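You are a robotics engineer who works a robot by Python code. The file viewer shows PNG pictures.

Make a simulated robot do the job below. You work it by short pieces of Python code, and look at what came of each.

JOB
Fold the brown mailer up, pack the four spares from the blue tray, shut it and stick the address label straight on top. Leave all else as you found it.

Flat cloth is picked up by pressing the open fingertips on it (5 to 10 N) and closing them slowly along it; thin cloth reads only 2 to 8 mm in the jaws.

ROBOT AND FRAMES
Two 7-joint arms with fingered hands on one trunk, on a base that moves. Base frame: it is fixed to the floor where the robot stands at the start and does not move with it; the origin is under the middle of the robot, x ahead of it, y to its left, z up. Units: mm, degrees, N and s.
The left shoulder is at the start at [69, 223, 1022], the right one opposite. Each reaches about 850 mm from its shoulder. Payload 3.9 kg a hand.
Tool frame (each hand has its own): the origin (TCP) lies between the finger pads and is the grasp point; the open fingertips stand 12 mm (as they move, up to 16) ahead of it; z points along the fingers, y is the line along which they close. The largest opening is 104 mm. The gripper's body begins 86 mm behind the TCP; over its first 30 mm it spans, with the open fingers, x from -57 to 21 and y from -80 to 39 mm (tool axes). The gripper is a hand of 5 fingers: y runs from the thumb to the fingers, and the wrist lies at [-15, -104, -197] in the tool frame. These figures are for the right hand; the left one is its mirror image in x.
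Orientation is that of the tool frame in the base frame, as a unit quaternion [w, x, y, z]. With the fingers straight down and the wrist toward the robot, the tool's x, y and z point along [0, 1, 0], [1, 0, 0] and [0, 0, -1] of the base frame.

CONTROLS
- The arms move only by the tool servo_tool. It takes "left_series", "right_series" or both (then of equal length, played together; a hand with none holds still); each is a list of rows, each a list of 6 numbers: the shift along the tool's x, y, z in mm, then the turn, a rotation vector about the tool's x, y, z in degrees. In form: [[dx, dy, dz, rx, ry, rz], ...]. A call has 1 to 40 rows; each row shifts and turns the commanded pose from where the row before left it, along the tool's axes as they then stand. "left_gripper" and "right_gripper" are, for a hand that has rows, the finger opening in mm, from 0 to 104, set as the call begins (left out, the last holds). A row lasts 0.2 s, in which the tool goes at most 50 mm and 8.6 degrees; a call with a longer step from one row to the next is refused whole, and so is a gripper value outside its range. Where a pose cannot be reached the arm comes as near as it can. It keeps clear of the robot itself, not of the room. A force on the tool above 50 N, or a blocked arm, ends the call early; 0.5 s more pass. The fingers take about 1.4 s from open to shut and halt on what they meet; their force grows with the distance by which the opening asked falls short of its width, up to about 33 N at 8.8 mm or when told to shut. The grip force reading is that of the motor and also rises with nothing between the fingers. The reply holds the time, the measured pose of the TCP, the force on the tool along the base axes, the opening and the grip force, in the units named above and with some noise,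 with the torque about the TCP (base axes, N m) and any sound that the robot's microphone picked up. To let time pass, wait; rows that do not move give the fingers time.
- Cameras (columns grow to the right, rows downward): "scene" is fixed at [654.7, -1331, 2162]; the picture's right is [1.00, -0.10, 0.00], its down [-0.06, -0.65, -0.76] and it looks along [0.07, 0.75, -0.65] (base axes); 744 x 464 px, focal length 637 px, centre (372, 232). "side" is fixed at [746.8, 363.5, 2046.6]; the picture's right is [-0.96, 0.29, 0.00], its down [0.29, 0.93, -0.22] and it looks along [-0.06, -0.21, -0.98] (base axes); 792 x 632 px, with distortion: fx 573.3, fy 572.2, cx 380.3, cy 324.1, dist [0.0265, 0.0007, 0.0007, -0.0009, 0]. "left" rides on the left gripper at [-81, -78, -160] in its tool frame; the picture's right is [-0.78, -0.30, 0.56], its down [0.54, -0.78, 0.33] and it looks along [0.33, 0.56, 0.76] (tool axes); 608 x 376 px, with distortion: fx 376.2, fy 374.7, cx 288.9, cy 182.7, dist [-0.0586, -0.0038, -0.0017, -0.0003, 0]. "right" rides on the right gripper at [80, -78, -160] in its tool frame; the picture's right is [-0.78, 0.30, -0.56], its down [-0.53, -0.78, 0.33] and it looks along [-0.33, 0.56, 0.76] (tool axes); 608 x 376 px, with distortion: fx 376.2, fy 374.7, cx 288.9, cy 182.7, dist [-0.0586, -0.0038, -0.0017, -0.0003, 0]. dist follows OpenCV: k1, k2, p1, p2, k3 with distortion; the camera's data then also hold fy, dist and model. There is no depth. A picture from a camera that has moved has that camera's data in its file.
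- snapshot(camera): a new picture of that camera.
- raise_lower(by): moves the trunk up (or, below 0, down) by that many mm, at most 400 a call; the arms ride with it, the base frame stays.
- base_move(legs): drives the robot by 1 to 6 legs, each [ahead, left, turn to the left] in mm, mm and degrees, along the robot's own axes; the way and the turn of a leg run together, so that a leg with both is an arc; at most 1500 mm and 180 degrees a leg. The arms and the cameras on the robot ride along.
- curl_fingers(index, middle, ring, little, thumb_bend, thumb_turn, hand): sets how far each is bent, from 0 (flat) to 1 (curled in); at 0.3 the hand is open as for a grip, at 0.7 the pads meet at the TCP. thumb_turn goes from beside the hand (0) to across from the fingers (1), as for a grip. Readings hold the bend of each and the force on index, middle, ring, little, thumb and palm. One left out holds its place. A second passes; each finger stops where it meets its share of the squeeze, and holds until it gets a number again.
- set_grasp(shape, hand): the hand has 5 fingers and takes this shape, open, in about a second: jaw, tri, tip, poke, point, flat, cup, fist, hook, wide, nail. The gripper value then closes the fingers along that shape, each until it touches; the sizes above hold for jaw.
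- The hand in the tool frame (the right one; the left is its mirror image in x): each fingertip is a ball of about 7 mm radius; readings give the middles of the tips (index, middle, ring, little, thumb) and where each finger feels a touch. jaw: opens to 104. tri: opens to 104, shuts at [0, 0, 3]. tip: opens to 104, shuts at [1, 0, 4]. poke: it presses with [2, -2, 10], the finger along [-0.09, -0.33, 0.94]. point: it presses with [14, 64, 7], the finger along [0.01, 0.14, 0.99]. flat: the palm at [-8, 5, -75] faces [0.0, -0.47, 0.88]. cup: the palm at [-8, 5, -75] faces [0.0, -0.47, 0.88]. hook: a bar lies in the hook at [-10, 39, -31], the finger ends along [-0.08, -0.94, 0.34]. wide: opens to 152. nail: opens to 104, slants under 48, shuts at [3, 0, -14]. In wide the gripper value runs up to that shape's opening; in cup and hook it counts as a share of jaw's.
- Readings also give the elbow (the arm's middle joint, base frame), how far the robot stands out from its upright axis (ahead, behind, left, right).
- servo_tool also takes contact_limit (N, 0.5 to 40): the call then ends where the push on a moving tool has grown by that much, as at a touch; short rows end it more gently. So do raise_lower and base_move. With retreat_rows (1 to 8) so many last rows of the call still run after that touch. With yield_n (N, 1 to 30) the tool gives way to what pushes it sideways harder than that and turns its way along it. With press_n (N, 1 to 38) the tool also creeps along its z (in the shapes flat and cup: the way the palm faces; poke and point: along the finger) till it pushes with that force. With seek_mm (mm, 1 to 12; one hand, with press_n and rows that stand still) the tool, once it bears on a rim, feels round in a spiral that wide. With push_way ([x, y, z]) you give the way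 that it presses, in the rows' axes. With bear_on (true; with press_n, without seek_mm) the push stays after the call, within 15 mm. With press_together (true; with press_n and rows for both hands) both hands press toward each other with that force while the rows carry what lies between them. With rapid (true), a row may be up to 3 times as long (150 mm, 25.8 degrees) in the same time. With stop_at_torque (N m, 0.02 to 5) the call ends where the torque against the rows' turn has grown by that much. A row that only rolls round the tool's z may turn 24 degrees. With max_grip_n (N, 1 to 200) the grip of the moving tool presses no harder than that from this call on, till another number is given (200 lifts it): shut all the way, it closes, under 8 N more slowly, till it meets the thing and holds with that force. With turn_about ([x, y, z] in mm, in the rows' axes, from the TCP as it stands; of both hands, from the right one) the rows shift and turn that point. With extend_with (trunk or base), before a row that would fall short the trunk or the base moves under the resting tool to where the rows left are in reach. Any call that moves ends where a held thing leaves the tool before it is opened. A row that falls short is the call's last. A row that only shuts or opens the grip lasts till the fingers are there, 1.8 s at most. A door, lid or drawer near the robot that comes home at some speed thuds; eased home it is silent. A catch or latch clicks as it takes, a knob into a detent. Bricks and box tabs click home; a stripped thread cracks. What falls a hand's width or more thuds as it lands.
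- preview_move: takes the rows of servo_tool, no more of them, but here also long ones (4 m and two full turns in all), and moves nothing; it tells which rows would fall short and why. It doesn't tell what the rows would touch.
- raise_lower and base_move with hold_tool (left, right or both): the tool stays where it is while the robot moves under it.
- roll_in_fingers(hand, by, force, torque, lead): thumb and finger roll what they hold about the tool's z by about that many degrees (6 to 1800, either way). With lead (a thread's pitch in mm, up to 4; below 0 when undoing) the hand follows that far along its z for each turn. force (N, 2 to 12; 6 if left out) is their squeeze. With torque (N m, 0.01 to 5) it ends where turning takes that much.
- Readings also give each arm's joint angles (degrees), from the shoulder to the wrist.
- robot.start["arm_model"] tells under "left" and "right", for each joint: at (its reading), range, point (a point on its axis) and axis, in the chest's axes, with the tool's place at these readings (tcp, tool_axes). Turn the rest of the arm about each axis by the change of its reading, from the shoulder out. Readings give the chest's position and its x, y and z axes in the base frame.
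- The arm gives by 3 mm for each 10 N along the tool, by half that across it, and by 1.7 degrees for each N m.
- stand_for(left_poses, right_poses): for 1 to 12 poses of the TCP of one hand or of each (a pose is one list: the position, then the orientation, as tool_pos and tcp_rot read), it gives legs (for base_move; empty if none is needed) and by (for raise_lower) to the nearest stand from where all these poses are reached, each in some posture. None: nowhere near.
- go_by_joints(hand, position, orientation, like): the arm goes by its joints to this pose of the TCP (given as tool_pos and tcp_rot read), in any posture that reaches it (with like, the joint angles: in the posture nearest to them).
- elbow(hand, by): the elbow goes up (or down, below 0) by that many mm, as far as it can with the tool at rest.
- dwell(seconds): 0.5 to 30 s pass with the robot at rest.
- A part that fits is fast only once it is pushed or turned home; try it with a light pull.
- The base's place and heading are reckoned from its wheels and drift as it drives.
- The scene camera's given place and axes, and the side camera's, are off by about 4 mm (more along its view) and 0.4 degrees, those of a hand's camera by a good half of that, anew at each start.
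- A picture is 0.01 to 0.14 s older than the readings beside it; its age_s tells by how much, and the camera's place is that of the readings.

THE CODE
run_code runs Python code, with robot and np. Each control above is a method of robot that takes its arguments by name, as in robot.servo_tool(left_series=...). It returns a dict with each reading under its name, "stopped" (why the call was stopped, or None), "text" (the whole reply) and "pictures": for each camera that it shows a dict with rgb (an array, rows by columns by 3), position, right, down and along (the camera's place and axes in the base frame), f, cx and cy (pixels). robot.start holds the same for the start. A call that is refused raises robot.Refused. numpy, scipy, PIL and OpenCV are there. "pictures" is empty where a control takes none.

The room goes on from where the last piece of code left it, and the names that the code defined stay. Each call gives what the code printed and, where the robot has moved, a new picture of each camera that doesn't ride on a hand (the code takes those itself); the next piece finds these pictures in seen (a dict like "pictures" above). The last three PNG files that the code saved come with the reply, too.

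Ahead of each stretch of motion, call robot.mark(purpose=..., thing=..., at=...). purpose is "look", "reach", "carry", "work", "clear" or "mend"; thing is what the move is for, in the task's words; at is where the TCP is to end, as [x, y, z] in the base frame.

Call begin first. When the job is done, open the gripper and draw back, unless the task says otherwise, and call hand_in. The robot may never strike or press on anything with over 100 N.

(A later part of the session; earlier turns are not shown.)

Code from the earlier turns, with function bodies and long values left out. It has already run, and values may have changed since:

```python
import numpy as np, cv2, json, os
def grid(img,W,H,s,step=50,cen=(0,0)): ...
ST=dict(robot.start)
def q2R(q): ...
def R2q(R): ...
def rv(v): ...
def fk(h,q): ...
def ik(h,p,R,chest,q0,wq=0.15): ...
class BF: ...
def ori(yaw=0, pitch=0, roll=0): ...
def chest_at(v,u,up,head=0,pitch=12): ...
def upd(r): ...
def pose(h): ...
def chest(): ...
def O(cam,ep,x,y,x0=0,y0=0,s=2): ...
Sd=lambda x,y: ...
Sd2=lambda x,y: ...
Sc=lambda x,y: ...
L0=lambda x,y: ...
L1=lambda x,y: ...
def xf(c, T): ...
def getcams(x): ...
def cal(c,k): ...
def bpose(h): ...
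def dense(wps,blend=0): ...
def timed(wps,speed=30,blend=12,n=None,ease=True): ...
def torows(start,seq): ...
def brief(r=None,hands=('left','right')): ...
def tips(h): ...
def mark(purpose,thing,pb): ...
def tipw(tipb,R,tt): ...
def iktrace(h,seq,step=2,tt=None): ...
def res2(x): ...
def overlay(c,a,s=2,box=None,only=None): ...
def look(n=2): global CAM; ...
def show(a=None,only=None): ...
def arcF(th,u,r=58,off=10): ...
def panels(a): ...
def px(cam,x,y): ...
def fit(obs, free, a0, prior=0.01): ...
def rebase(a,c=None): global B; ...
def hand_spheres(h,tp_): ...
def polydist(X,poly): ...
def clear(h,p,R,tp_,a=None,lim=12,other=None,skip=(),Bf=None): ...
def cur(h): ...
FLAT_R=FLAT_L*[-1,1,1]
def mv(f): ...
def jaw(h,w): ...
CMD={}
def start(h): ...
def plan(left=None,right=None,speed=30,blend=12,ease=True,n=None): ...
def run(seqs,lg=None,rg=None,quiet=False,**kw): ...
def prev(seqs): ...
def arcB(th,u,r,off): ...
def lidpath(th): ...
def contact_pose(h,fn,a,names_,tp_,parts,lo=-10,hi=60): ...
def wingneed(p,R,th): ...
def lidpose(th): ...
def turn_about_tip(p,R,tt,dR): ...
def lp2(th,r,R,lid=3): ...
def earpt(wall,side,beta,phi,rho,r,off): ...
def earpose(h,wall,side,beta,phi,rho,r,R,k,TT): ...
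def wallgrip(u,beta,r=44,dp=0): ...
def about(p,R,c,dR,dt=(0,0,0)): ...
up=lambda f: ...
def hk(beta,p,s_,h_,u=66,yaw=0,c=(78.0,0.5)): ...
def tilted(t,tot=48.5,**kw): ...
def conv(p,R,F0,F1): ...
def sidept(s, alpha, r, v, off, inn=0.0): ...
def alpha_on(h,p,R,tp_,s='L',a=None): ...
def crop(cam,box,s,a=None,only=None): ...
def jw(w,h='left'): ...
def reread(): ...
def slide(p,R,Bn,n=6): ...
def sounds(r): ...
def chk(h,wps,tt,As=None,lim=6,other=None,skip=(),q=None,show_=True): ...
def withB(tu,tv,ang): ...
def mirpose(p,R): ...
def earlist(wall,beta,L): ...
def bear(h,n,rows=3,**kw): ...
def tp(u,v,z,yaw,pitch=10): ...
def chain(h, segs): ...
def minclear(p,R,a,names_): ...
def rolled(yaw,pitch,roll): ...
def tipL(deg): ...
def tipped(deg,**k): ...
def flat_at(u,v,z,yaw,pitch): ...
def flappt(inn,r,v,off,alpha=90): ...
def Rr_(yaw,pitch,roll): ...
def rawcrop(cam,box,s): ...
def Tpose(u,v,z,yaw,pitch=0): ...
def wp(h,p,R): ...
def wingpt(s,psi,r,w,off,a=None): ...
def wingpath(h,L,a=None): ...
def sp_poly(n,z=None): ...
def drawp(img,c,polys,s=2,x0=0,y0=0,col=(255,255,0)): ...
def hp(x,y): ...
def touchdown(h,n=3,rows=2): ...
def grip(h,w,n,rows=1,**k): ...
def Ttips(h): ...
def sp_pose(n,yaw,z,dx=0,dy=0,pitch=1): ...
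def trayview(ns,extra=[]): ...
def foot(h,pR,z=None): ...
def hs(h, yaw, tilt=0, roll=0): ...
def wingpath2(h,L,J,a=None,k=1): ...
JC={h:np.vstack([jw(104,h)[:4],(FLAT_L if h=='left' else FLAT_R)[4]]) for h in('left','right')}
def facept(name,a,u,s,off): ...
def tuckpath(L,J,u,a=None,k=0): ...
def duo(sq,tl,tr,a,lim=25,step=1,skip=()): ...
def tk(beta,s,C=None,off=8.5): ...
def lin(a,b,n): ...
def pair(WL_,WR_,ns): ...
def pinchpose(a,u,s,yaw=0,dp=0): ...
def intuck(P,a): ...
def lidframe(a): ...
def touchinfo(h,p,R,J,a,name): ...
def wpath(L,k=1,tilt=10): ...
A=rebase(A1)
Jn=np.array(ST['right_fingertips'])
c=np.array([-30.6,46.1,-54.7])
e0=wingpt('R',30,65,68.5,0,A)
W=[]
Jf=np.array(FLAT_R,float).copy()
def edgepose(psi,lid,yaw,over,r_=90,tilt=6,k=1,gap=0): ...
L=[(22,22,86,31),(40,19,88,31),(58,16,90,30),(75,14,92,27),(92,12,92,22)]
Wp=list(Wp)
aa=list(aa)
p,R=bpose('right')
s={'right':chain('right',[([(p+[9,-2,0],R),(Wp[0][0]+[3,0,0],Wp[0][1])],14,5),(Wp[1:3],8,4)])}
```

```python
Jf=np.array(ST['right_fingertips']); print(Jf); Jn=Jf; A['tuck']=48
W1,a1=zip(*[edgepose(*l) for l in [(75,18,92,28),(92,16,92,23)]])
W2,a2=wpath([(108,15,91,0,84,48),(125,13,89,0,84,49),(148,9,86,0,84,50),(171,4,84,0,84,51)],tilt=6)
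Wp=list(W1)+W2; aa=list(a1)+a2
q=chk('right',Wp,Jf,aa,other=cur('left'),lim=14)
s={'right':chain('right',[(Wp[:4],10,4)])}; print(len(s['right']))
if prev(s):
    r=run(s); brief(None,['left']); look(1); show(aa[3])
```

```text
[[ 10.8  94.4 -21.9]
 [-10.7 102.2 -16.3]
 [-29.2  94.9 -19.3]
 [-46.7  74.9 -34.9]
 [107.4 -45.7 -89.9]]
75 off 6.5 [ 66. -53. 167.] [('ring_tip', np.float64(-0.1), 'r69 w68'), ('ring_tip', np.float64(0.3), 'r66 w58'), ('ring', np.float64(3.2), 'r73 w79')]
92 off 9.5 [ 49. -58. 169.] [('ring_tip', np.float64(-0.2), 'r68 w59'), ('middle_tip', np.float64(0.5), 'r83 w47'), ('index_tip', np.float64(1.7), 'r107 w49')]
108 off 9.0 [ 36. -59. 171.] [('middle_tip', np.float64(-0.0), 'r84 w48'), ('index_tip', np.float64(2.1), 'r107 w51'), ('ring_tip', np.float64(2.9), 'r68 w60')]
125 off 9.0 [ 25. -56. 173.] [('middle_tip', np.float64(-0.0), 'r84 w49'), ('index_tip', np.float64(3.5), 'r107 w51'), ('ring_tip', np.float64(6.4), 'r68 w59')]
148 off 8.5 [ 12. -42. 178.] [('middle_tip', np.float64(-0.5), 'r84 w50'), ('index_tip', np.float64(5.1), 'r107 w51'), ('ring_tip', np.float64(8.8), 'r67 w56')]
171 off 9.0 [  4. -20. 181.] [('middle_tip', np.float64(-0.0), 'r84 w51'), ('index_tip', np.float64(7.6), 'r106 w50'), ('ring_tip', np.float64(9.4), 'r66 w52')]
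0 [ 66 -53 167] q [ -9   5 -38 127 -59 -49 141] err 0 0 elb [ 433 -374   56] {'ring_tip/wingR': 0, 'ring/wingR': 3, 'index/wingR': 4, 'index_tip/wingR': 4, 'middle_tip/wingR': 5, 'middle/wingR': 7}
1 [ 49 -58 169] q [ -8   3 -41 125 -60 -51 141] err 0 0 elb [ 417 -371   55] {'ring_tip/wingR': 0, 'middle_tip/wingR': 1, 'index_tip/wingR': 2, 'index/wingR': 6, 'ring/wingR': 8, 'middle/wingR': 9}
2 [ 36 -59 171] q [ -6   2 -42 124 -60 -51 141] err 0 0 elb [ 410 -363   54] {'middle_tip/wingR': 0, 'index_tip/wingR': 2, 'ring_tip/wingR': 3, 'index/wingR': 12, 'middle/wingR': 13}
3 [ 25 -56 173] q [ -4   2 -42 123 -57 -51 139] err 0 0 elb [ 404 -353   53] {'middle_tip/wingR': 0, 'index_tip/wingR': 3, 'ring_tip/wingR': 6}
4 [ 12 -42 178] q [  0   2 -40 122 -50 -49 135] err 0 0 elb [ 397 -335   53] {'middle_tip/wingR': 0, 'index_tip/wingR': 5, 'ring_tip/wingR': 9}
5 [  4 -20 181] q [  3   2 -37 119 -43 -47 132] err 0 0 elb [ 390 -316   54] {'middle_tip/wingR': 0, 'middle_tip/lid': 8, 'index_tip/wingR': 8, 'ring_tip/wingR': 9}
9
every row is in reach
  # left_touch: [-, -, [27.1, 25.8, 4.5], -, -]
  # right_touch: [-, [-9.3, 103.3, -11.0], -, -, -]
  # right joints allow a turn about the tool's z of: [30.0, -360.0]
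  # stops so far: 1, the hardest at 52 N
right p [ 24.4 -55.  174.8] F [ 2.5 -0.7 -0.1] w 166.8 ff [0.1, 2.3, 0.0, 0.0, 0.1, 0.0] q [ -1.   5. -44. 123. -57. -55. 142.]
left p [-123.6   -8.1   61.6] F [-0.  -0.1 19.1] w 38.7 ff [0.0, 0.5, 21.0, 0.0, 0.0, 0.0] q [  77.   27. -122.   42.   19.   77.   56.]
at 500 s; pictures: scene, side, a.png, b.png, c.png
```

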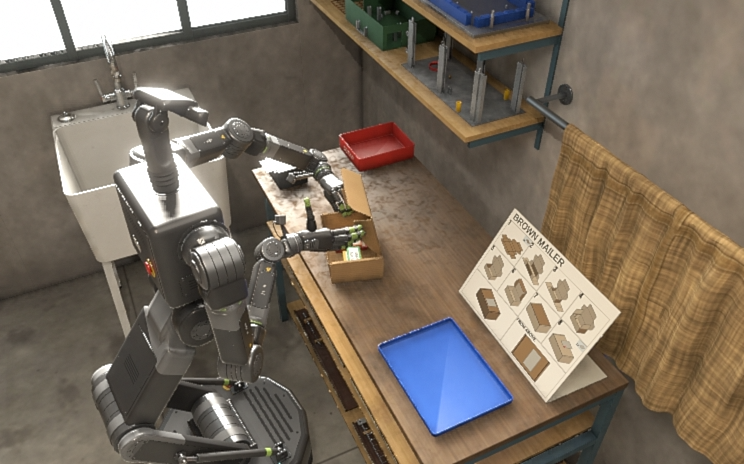

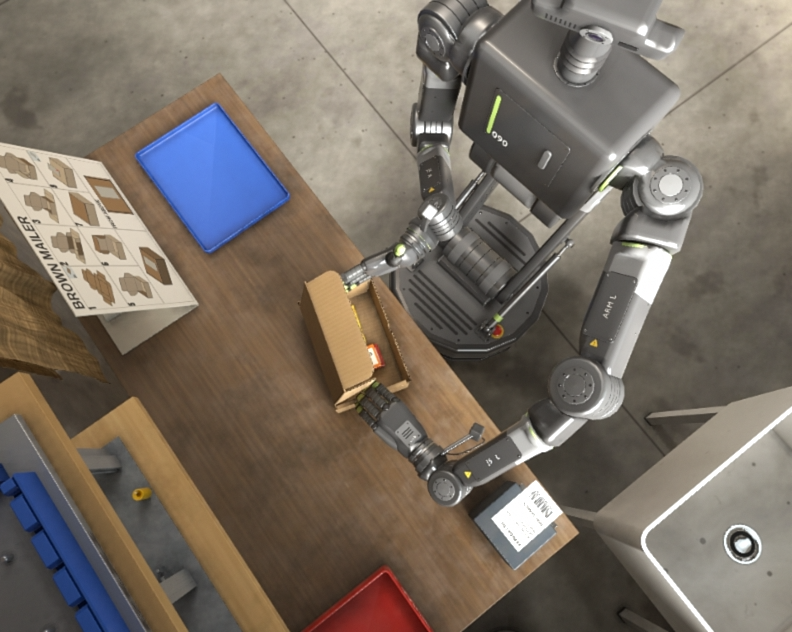

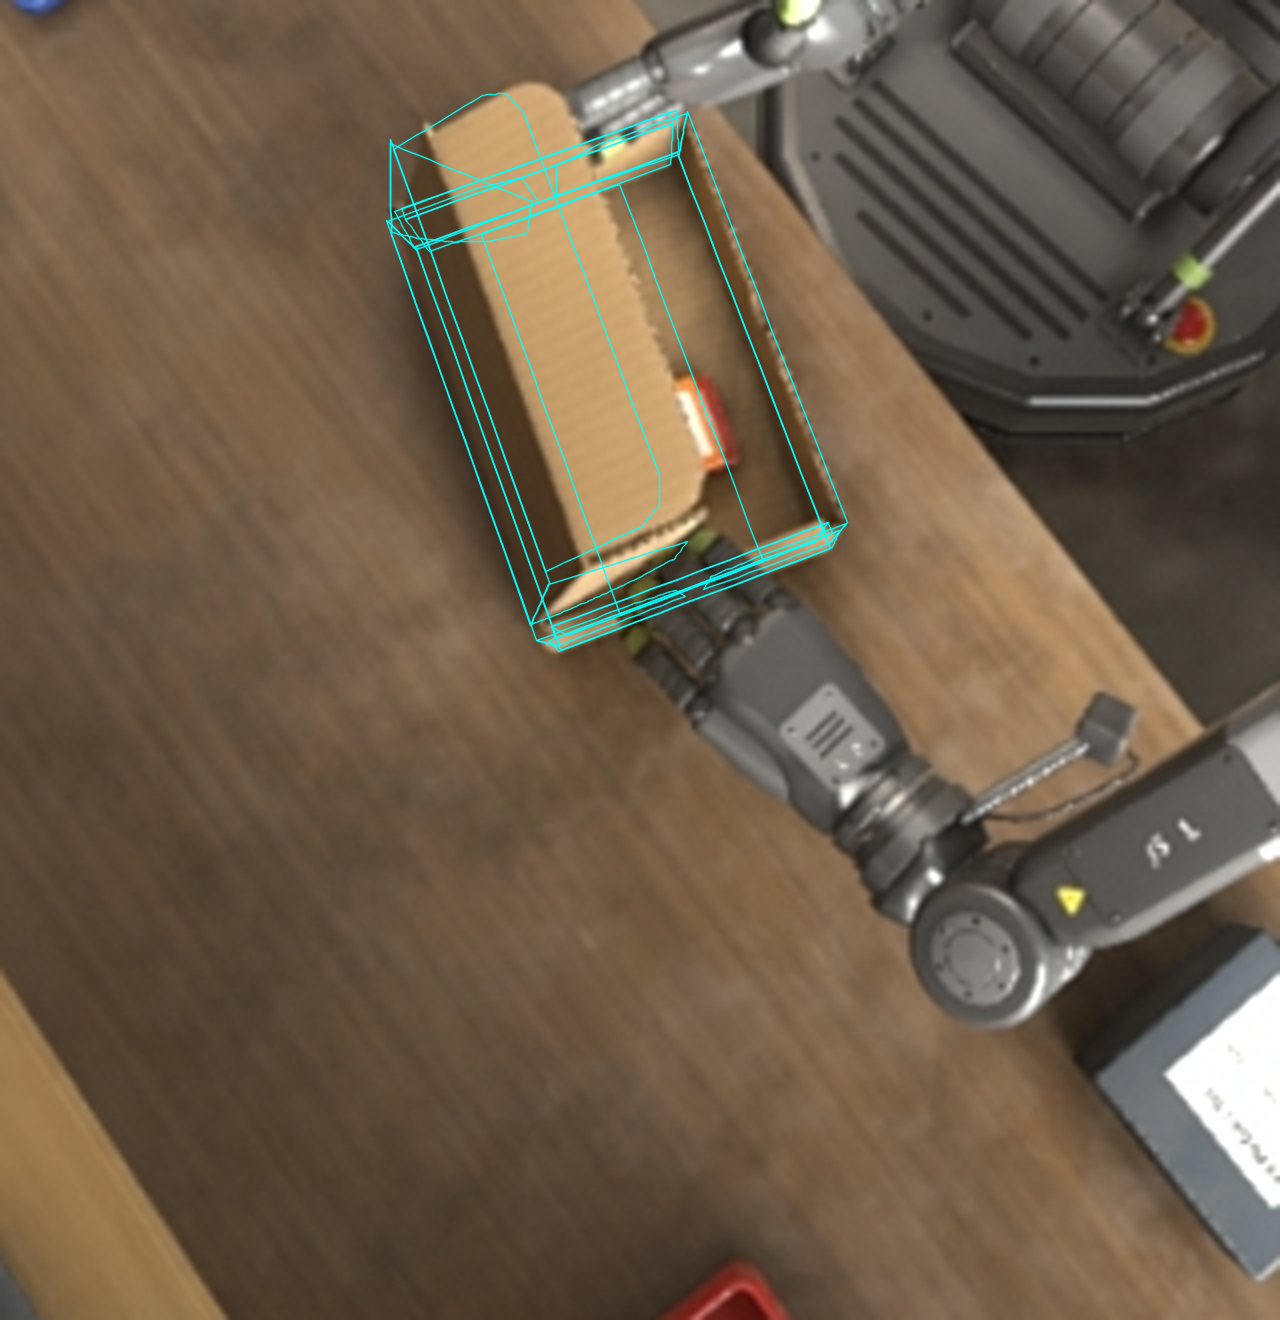

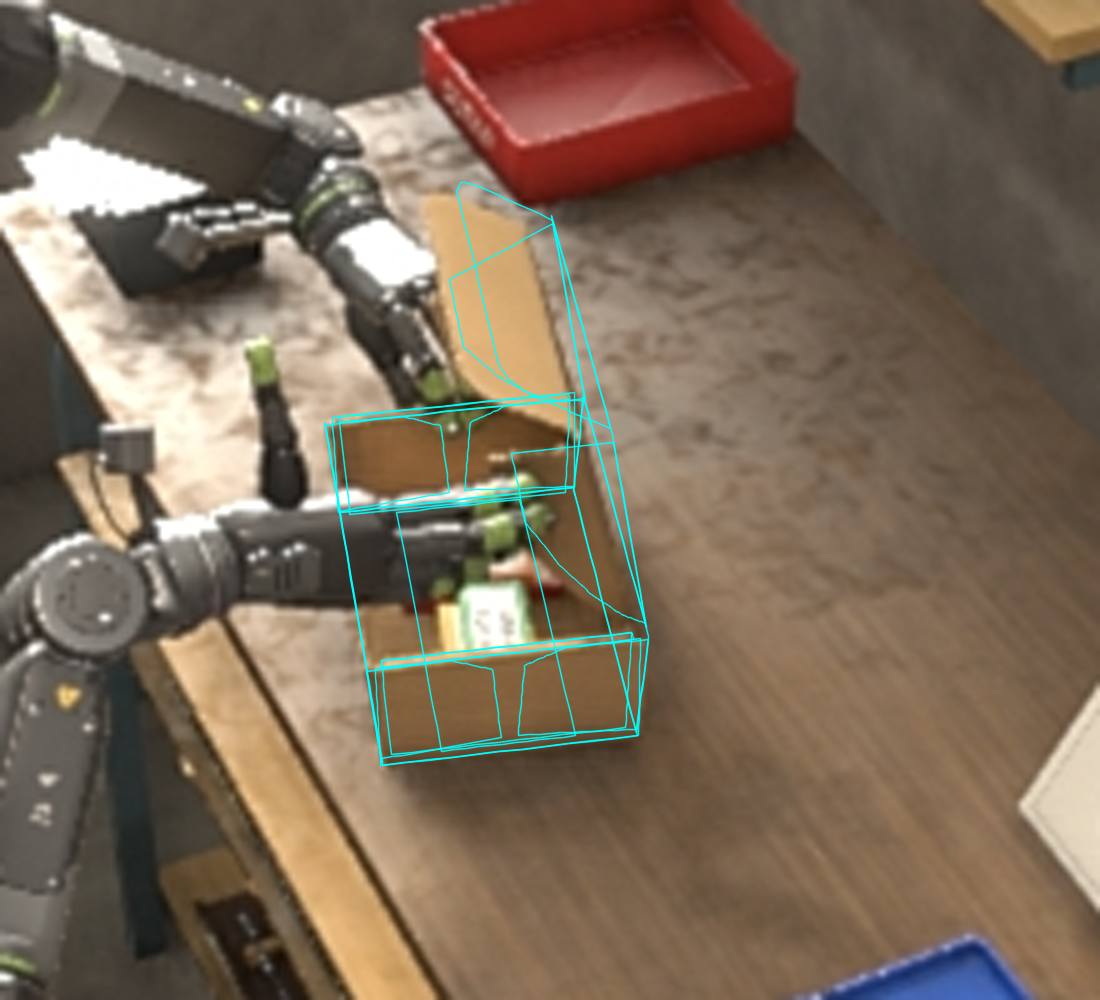

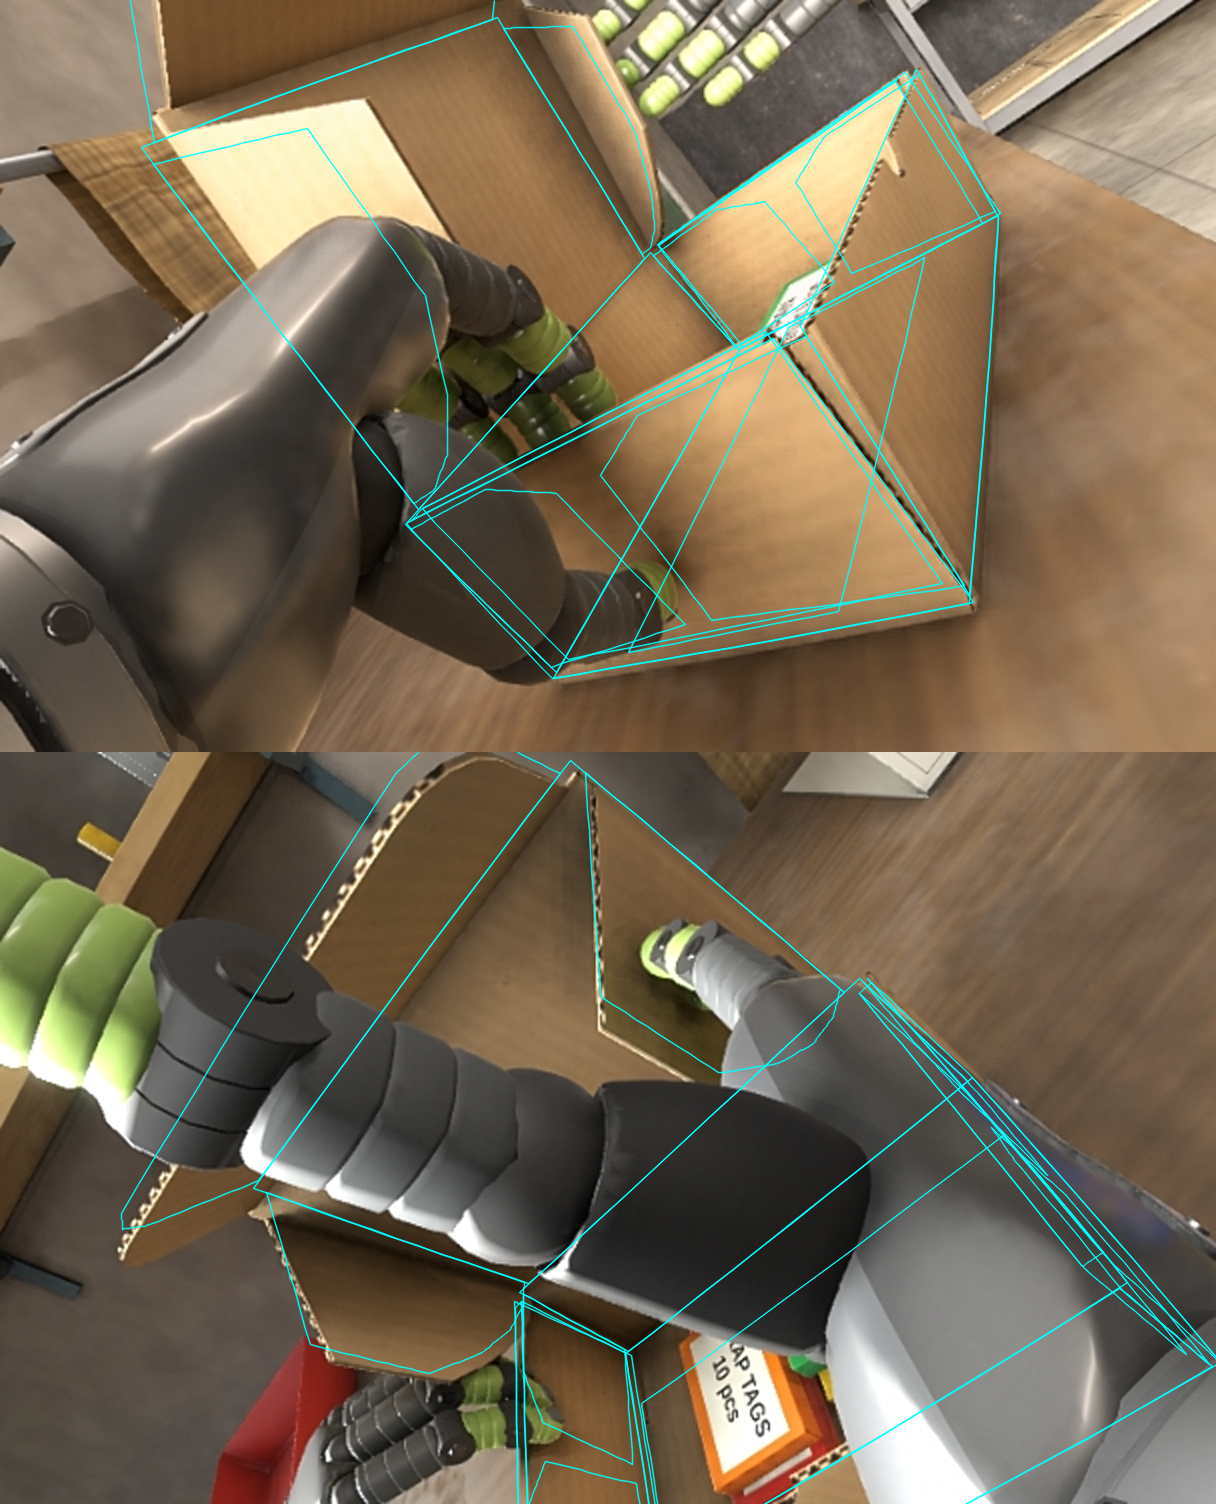

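```python
W3,a3=wpath([(148,17,87,0,84,46),(173,11,84,0,84,49)],tilt=6)
print(bpose('right')[0])
s={'right':chain('right',[(W3,9,4)])}; print(len(s['right']))
if prev(s):
    r=run(s); brief(None,['left']); look(2); show(a3[1])
```

```text
148 off 8.5 [ 14. -50. 172.] [('middle_tip', np.float64(-0.5), 'r84 w46'), ('index_tip', np.float64(2.3), 'r107 w46'), ('middle_tip', np.float64(9.9), 'r87 w46')]
173 off 8.5 [  5. -27. 179.] [('middle_tip', np.float64(-0.5), 'r84 w49'), ('index_tip', np.float64(4.3), 'r107 w47'), ('middle_tip', np.float64(9.1), 'r86 w44')]
[ 24.4 -55.  174.8]
7
every row is in reach
  # left_touch: [-, -, [27.4, 25.8, 3.3], -, -]
  # right_touch: [-, [-6.1, 114.1, -19.7], -, -, -]
  # right joints allow a turn about the tool's z of: [50.0, -300.0]
  # stops so far: 1, the hardest at 52 N
right p [  4.7 -29.1 178.8] F [ 0.6 -1.3  1.1] w 167.8 ff [0.0, 1.8, 0.1, 0.0, 0.0, 0.0] q [  6.   7. -42. 120. -46. -52. 139.]
left p [-121.5   -7.8   61.2] F [ 0.2 -0.4 19.4] w 39.1 ff [0.0, 0.3, 21.7, 0.0, 0.0, 0.1] q [  77.   27. -122.   42.   19.   77.   55.]
at 502 s; pictures: scene, side, a.png, b.png, c.png
```

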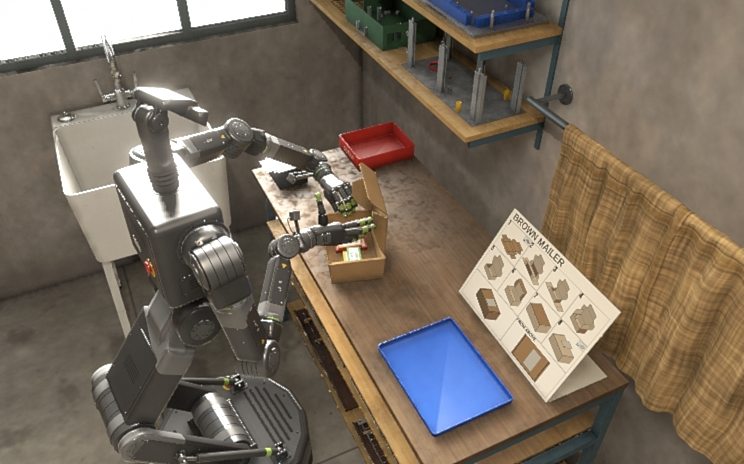

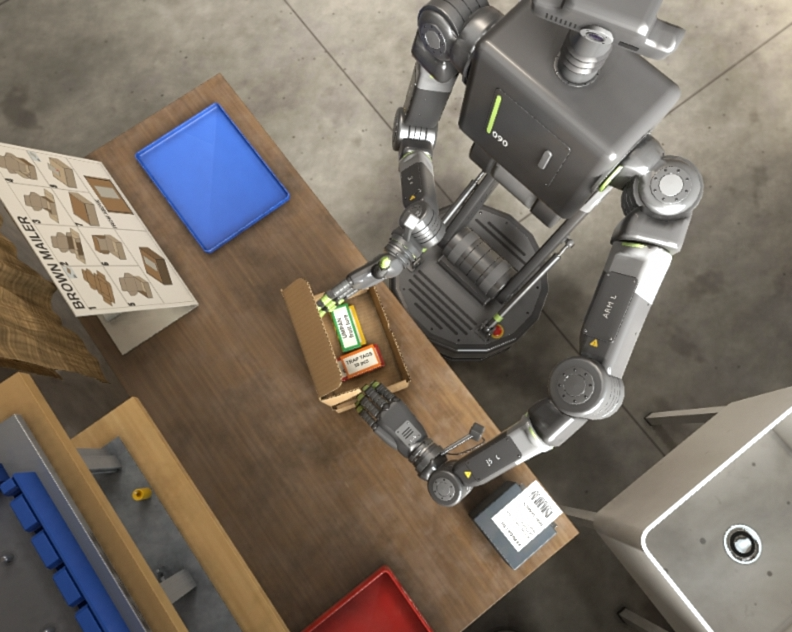

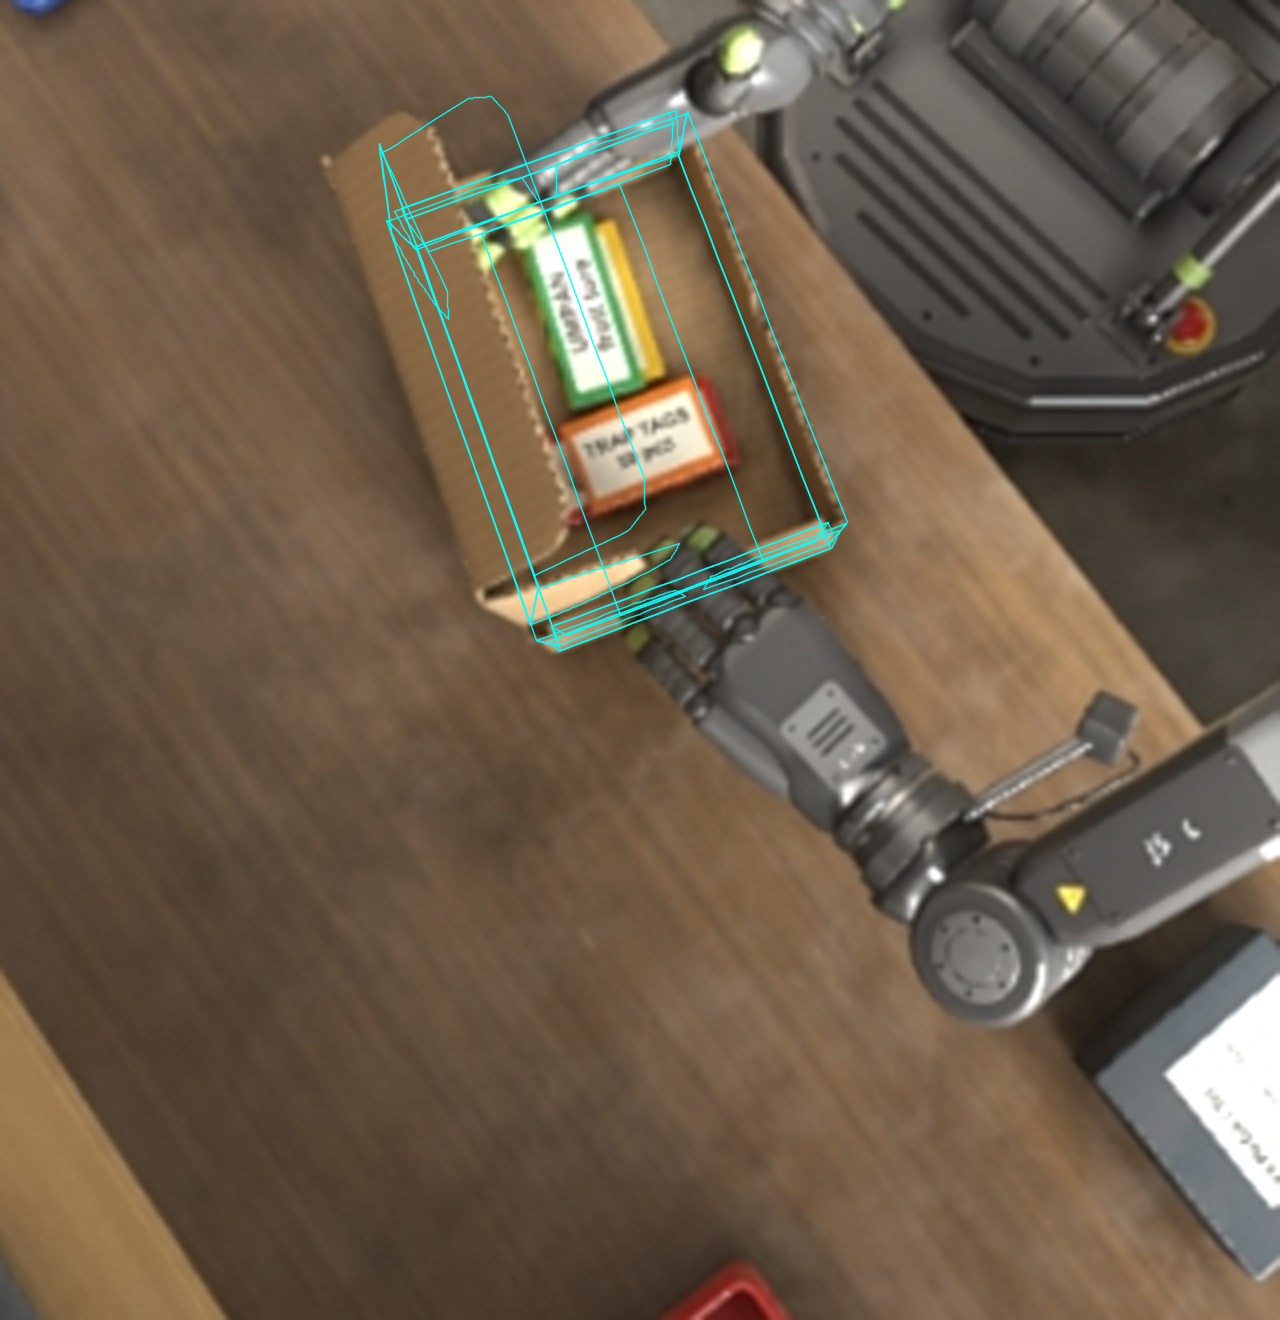

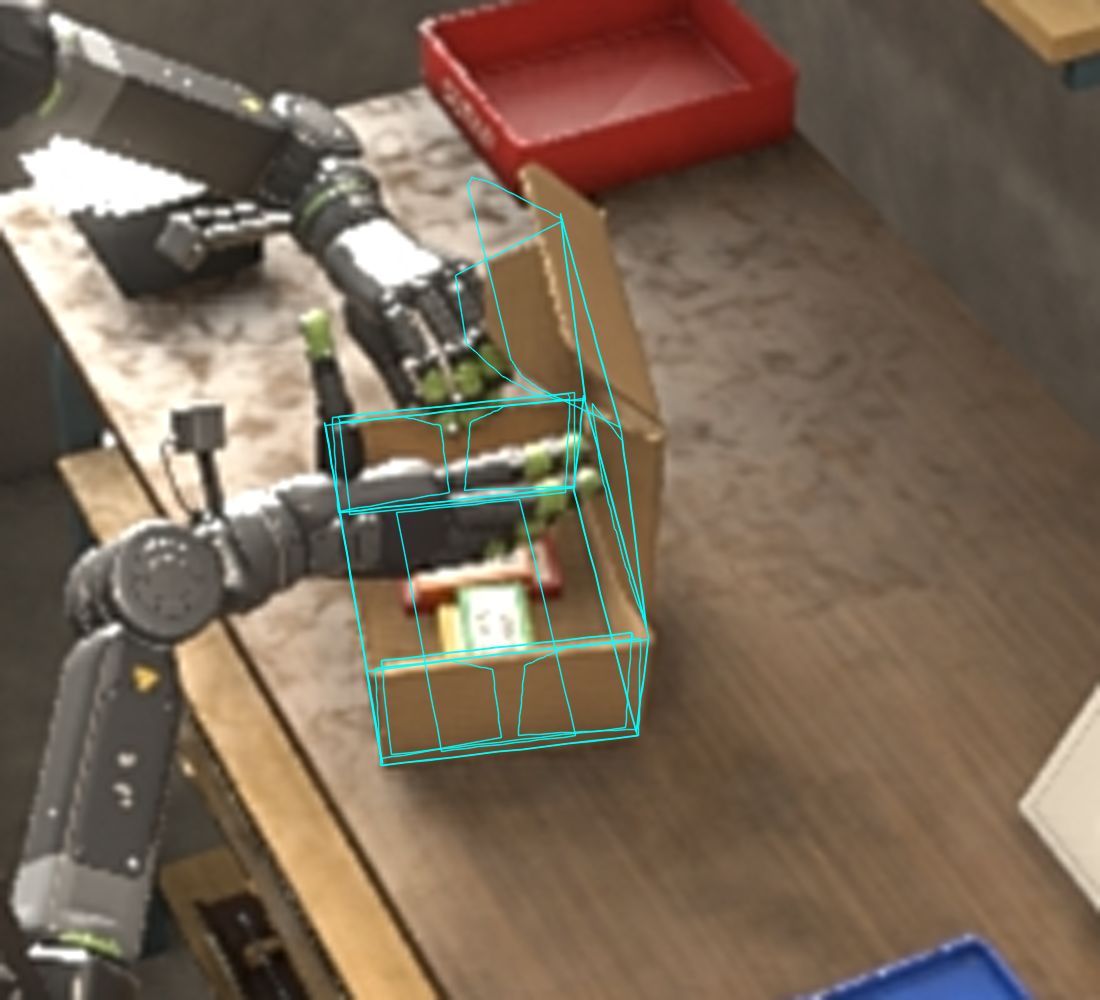

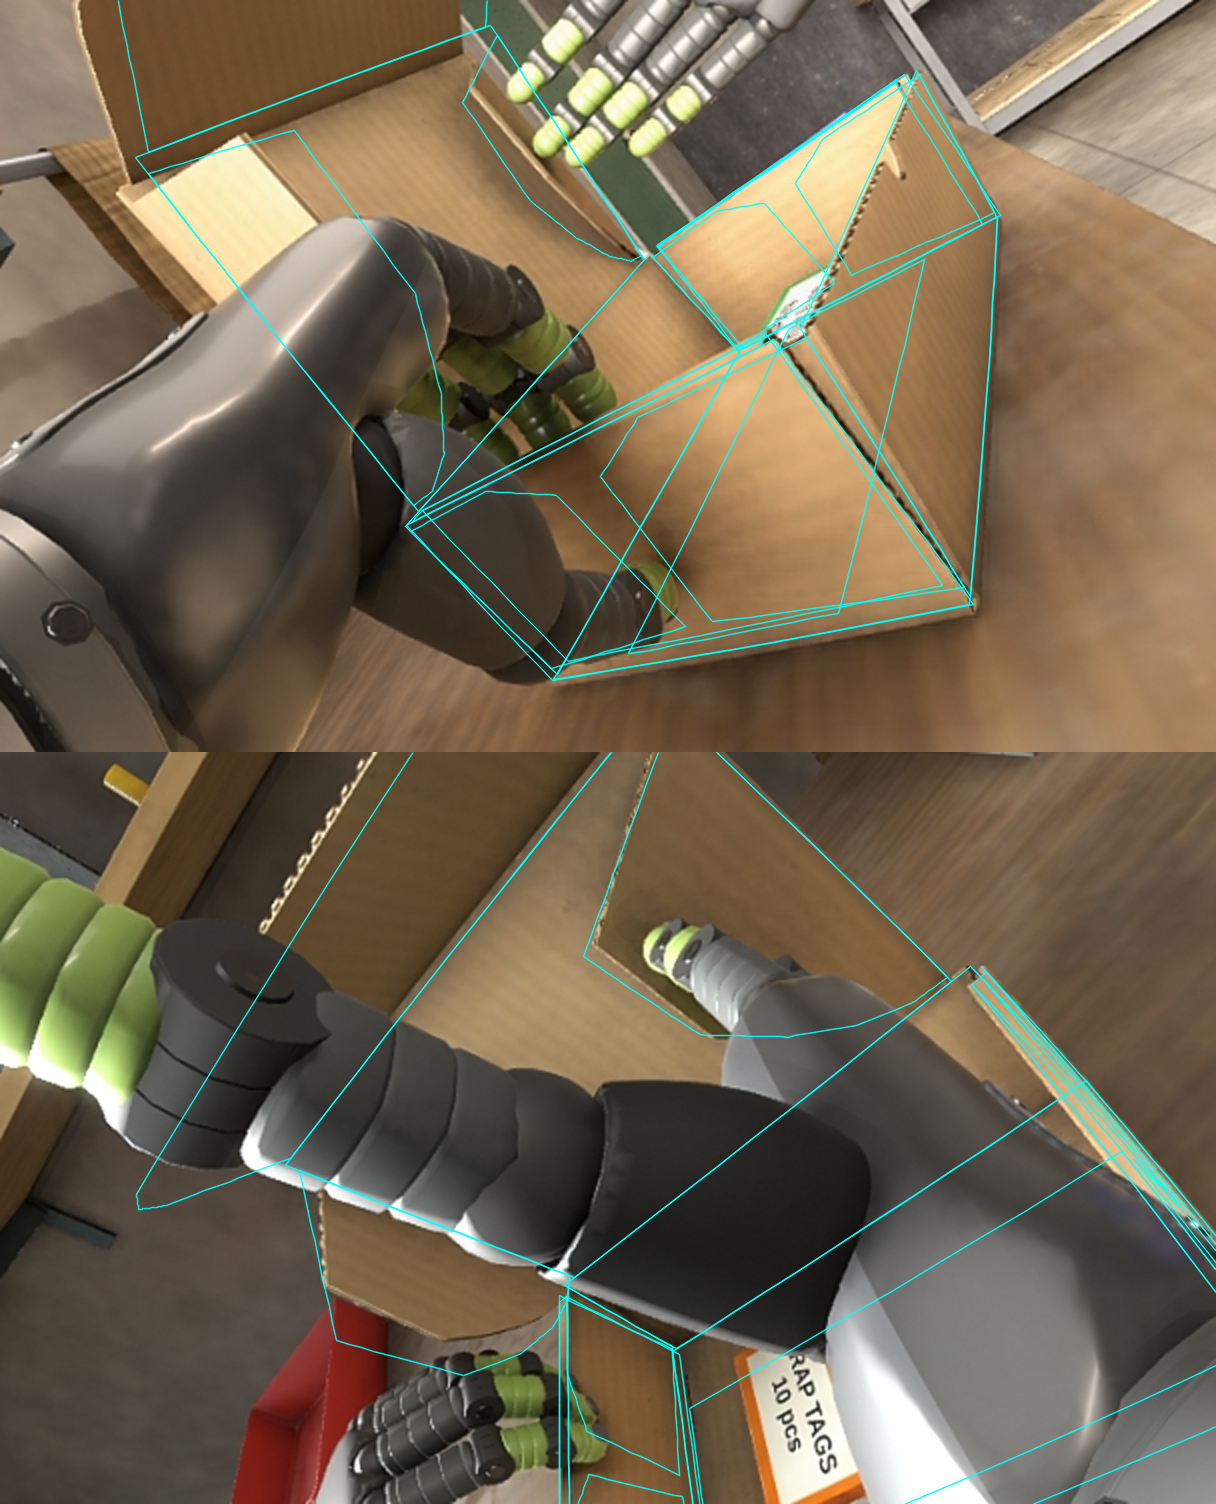

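```python
obs=[('side','lid',2,326,160),('side','lid',3,481,598),('left','lid',2,463,55),('left','lid',3,122,188),('scene','lid',2,662,432),('scene','lid',3,603,212),
('right','wingR',5,597,945),('right','wingR',(5,6),650,770),('right','wingR',(4,5),700,1022),('left','wingR',5,476,92),('scene','wingR',5,605,420),('side','tuck',(4,5),500,320),('side','wingL',5,648,566),('left','wingL',5,243,135)]
A1=fit(obs,['lid','wingR','tuck','wingL'],{**A,'lid':0,'wingR':155})
print(touchinfo('right',*bpose('right'),np.array(ST['right_fingertips']),A1,'wingR'))
```

```text
{'front': 85.5, 'du': 0.0, 'dv': 0.0, 'yaw': 0.0, 'back': 85.2, 'lid': 2.3, 'frontL': 90, 'frontR': 90, 'rx': 0, 'dz': 0, 'wingL': 89.8, 'backL': 90, 'ry': -0.2, 'sideL': 90, 'sideR': 90, 'inL': 180, 'spL': 0, 'wingR': 151.2, 'backR': 90, 'inR': 180, 'spR': 0, 'tuck': 43.6}
res [1.3 2.5 2.  3.5 1.  1.5 2.  4.1 1.4 4.5 5.1 0.  3.2 0.8]
[('middle_tip', np.float64(-5.1), 'r82 w47'), ('index_tip', np.float64(1.2), 'r103 w59'), ('ring_tip', np.float64(2.2), 'r63 w61')]
at 502 s; pictures: none, as the robot has not moved
```

```python
p,R=bpose('right'); CMD.pop('right',None)
s=plan(right=[(p+[-4,24,1],R)],speed=7)
r=run(s); look(2); show({**A,'lid':-3,'wingR':172,'tuck':45})
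```

```text
# left_touch: [-, -, [28.4, 24.7, 4.3], -, -]
  # right_touch: [-, [-3.6, 105.3, -10.3], -, -, -]
  # right joints allow a turn about the tool's z of: [60.0, -300.0]
  # stops so far: 1, the hardest at 52 N
right p [  0.1  -3.2 179.4] F [-1.  -2.   0.8] w 167.7 ff [0.0, 1.6, 0.1, 0.0, 0.1, 0.1] q [  9.   8. -40. 117. -42. -50. 138.]
at 504 s; pictures: scene, side, a.png, b.png, c.png
```

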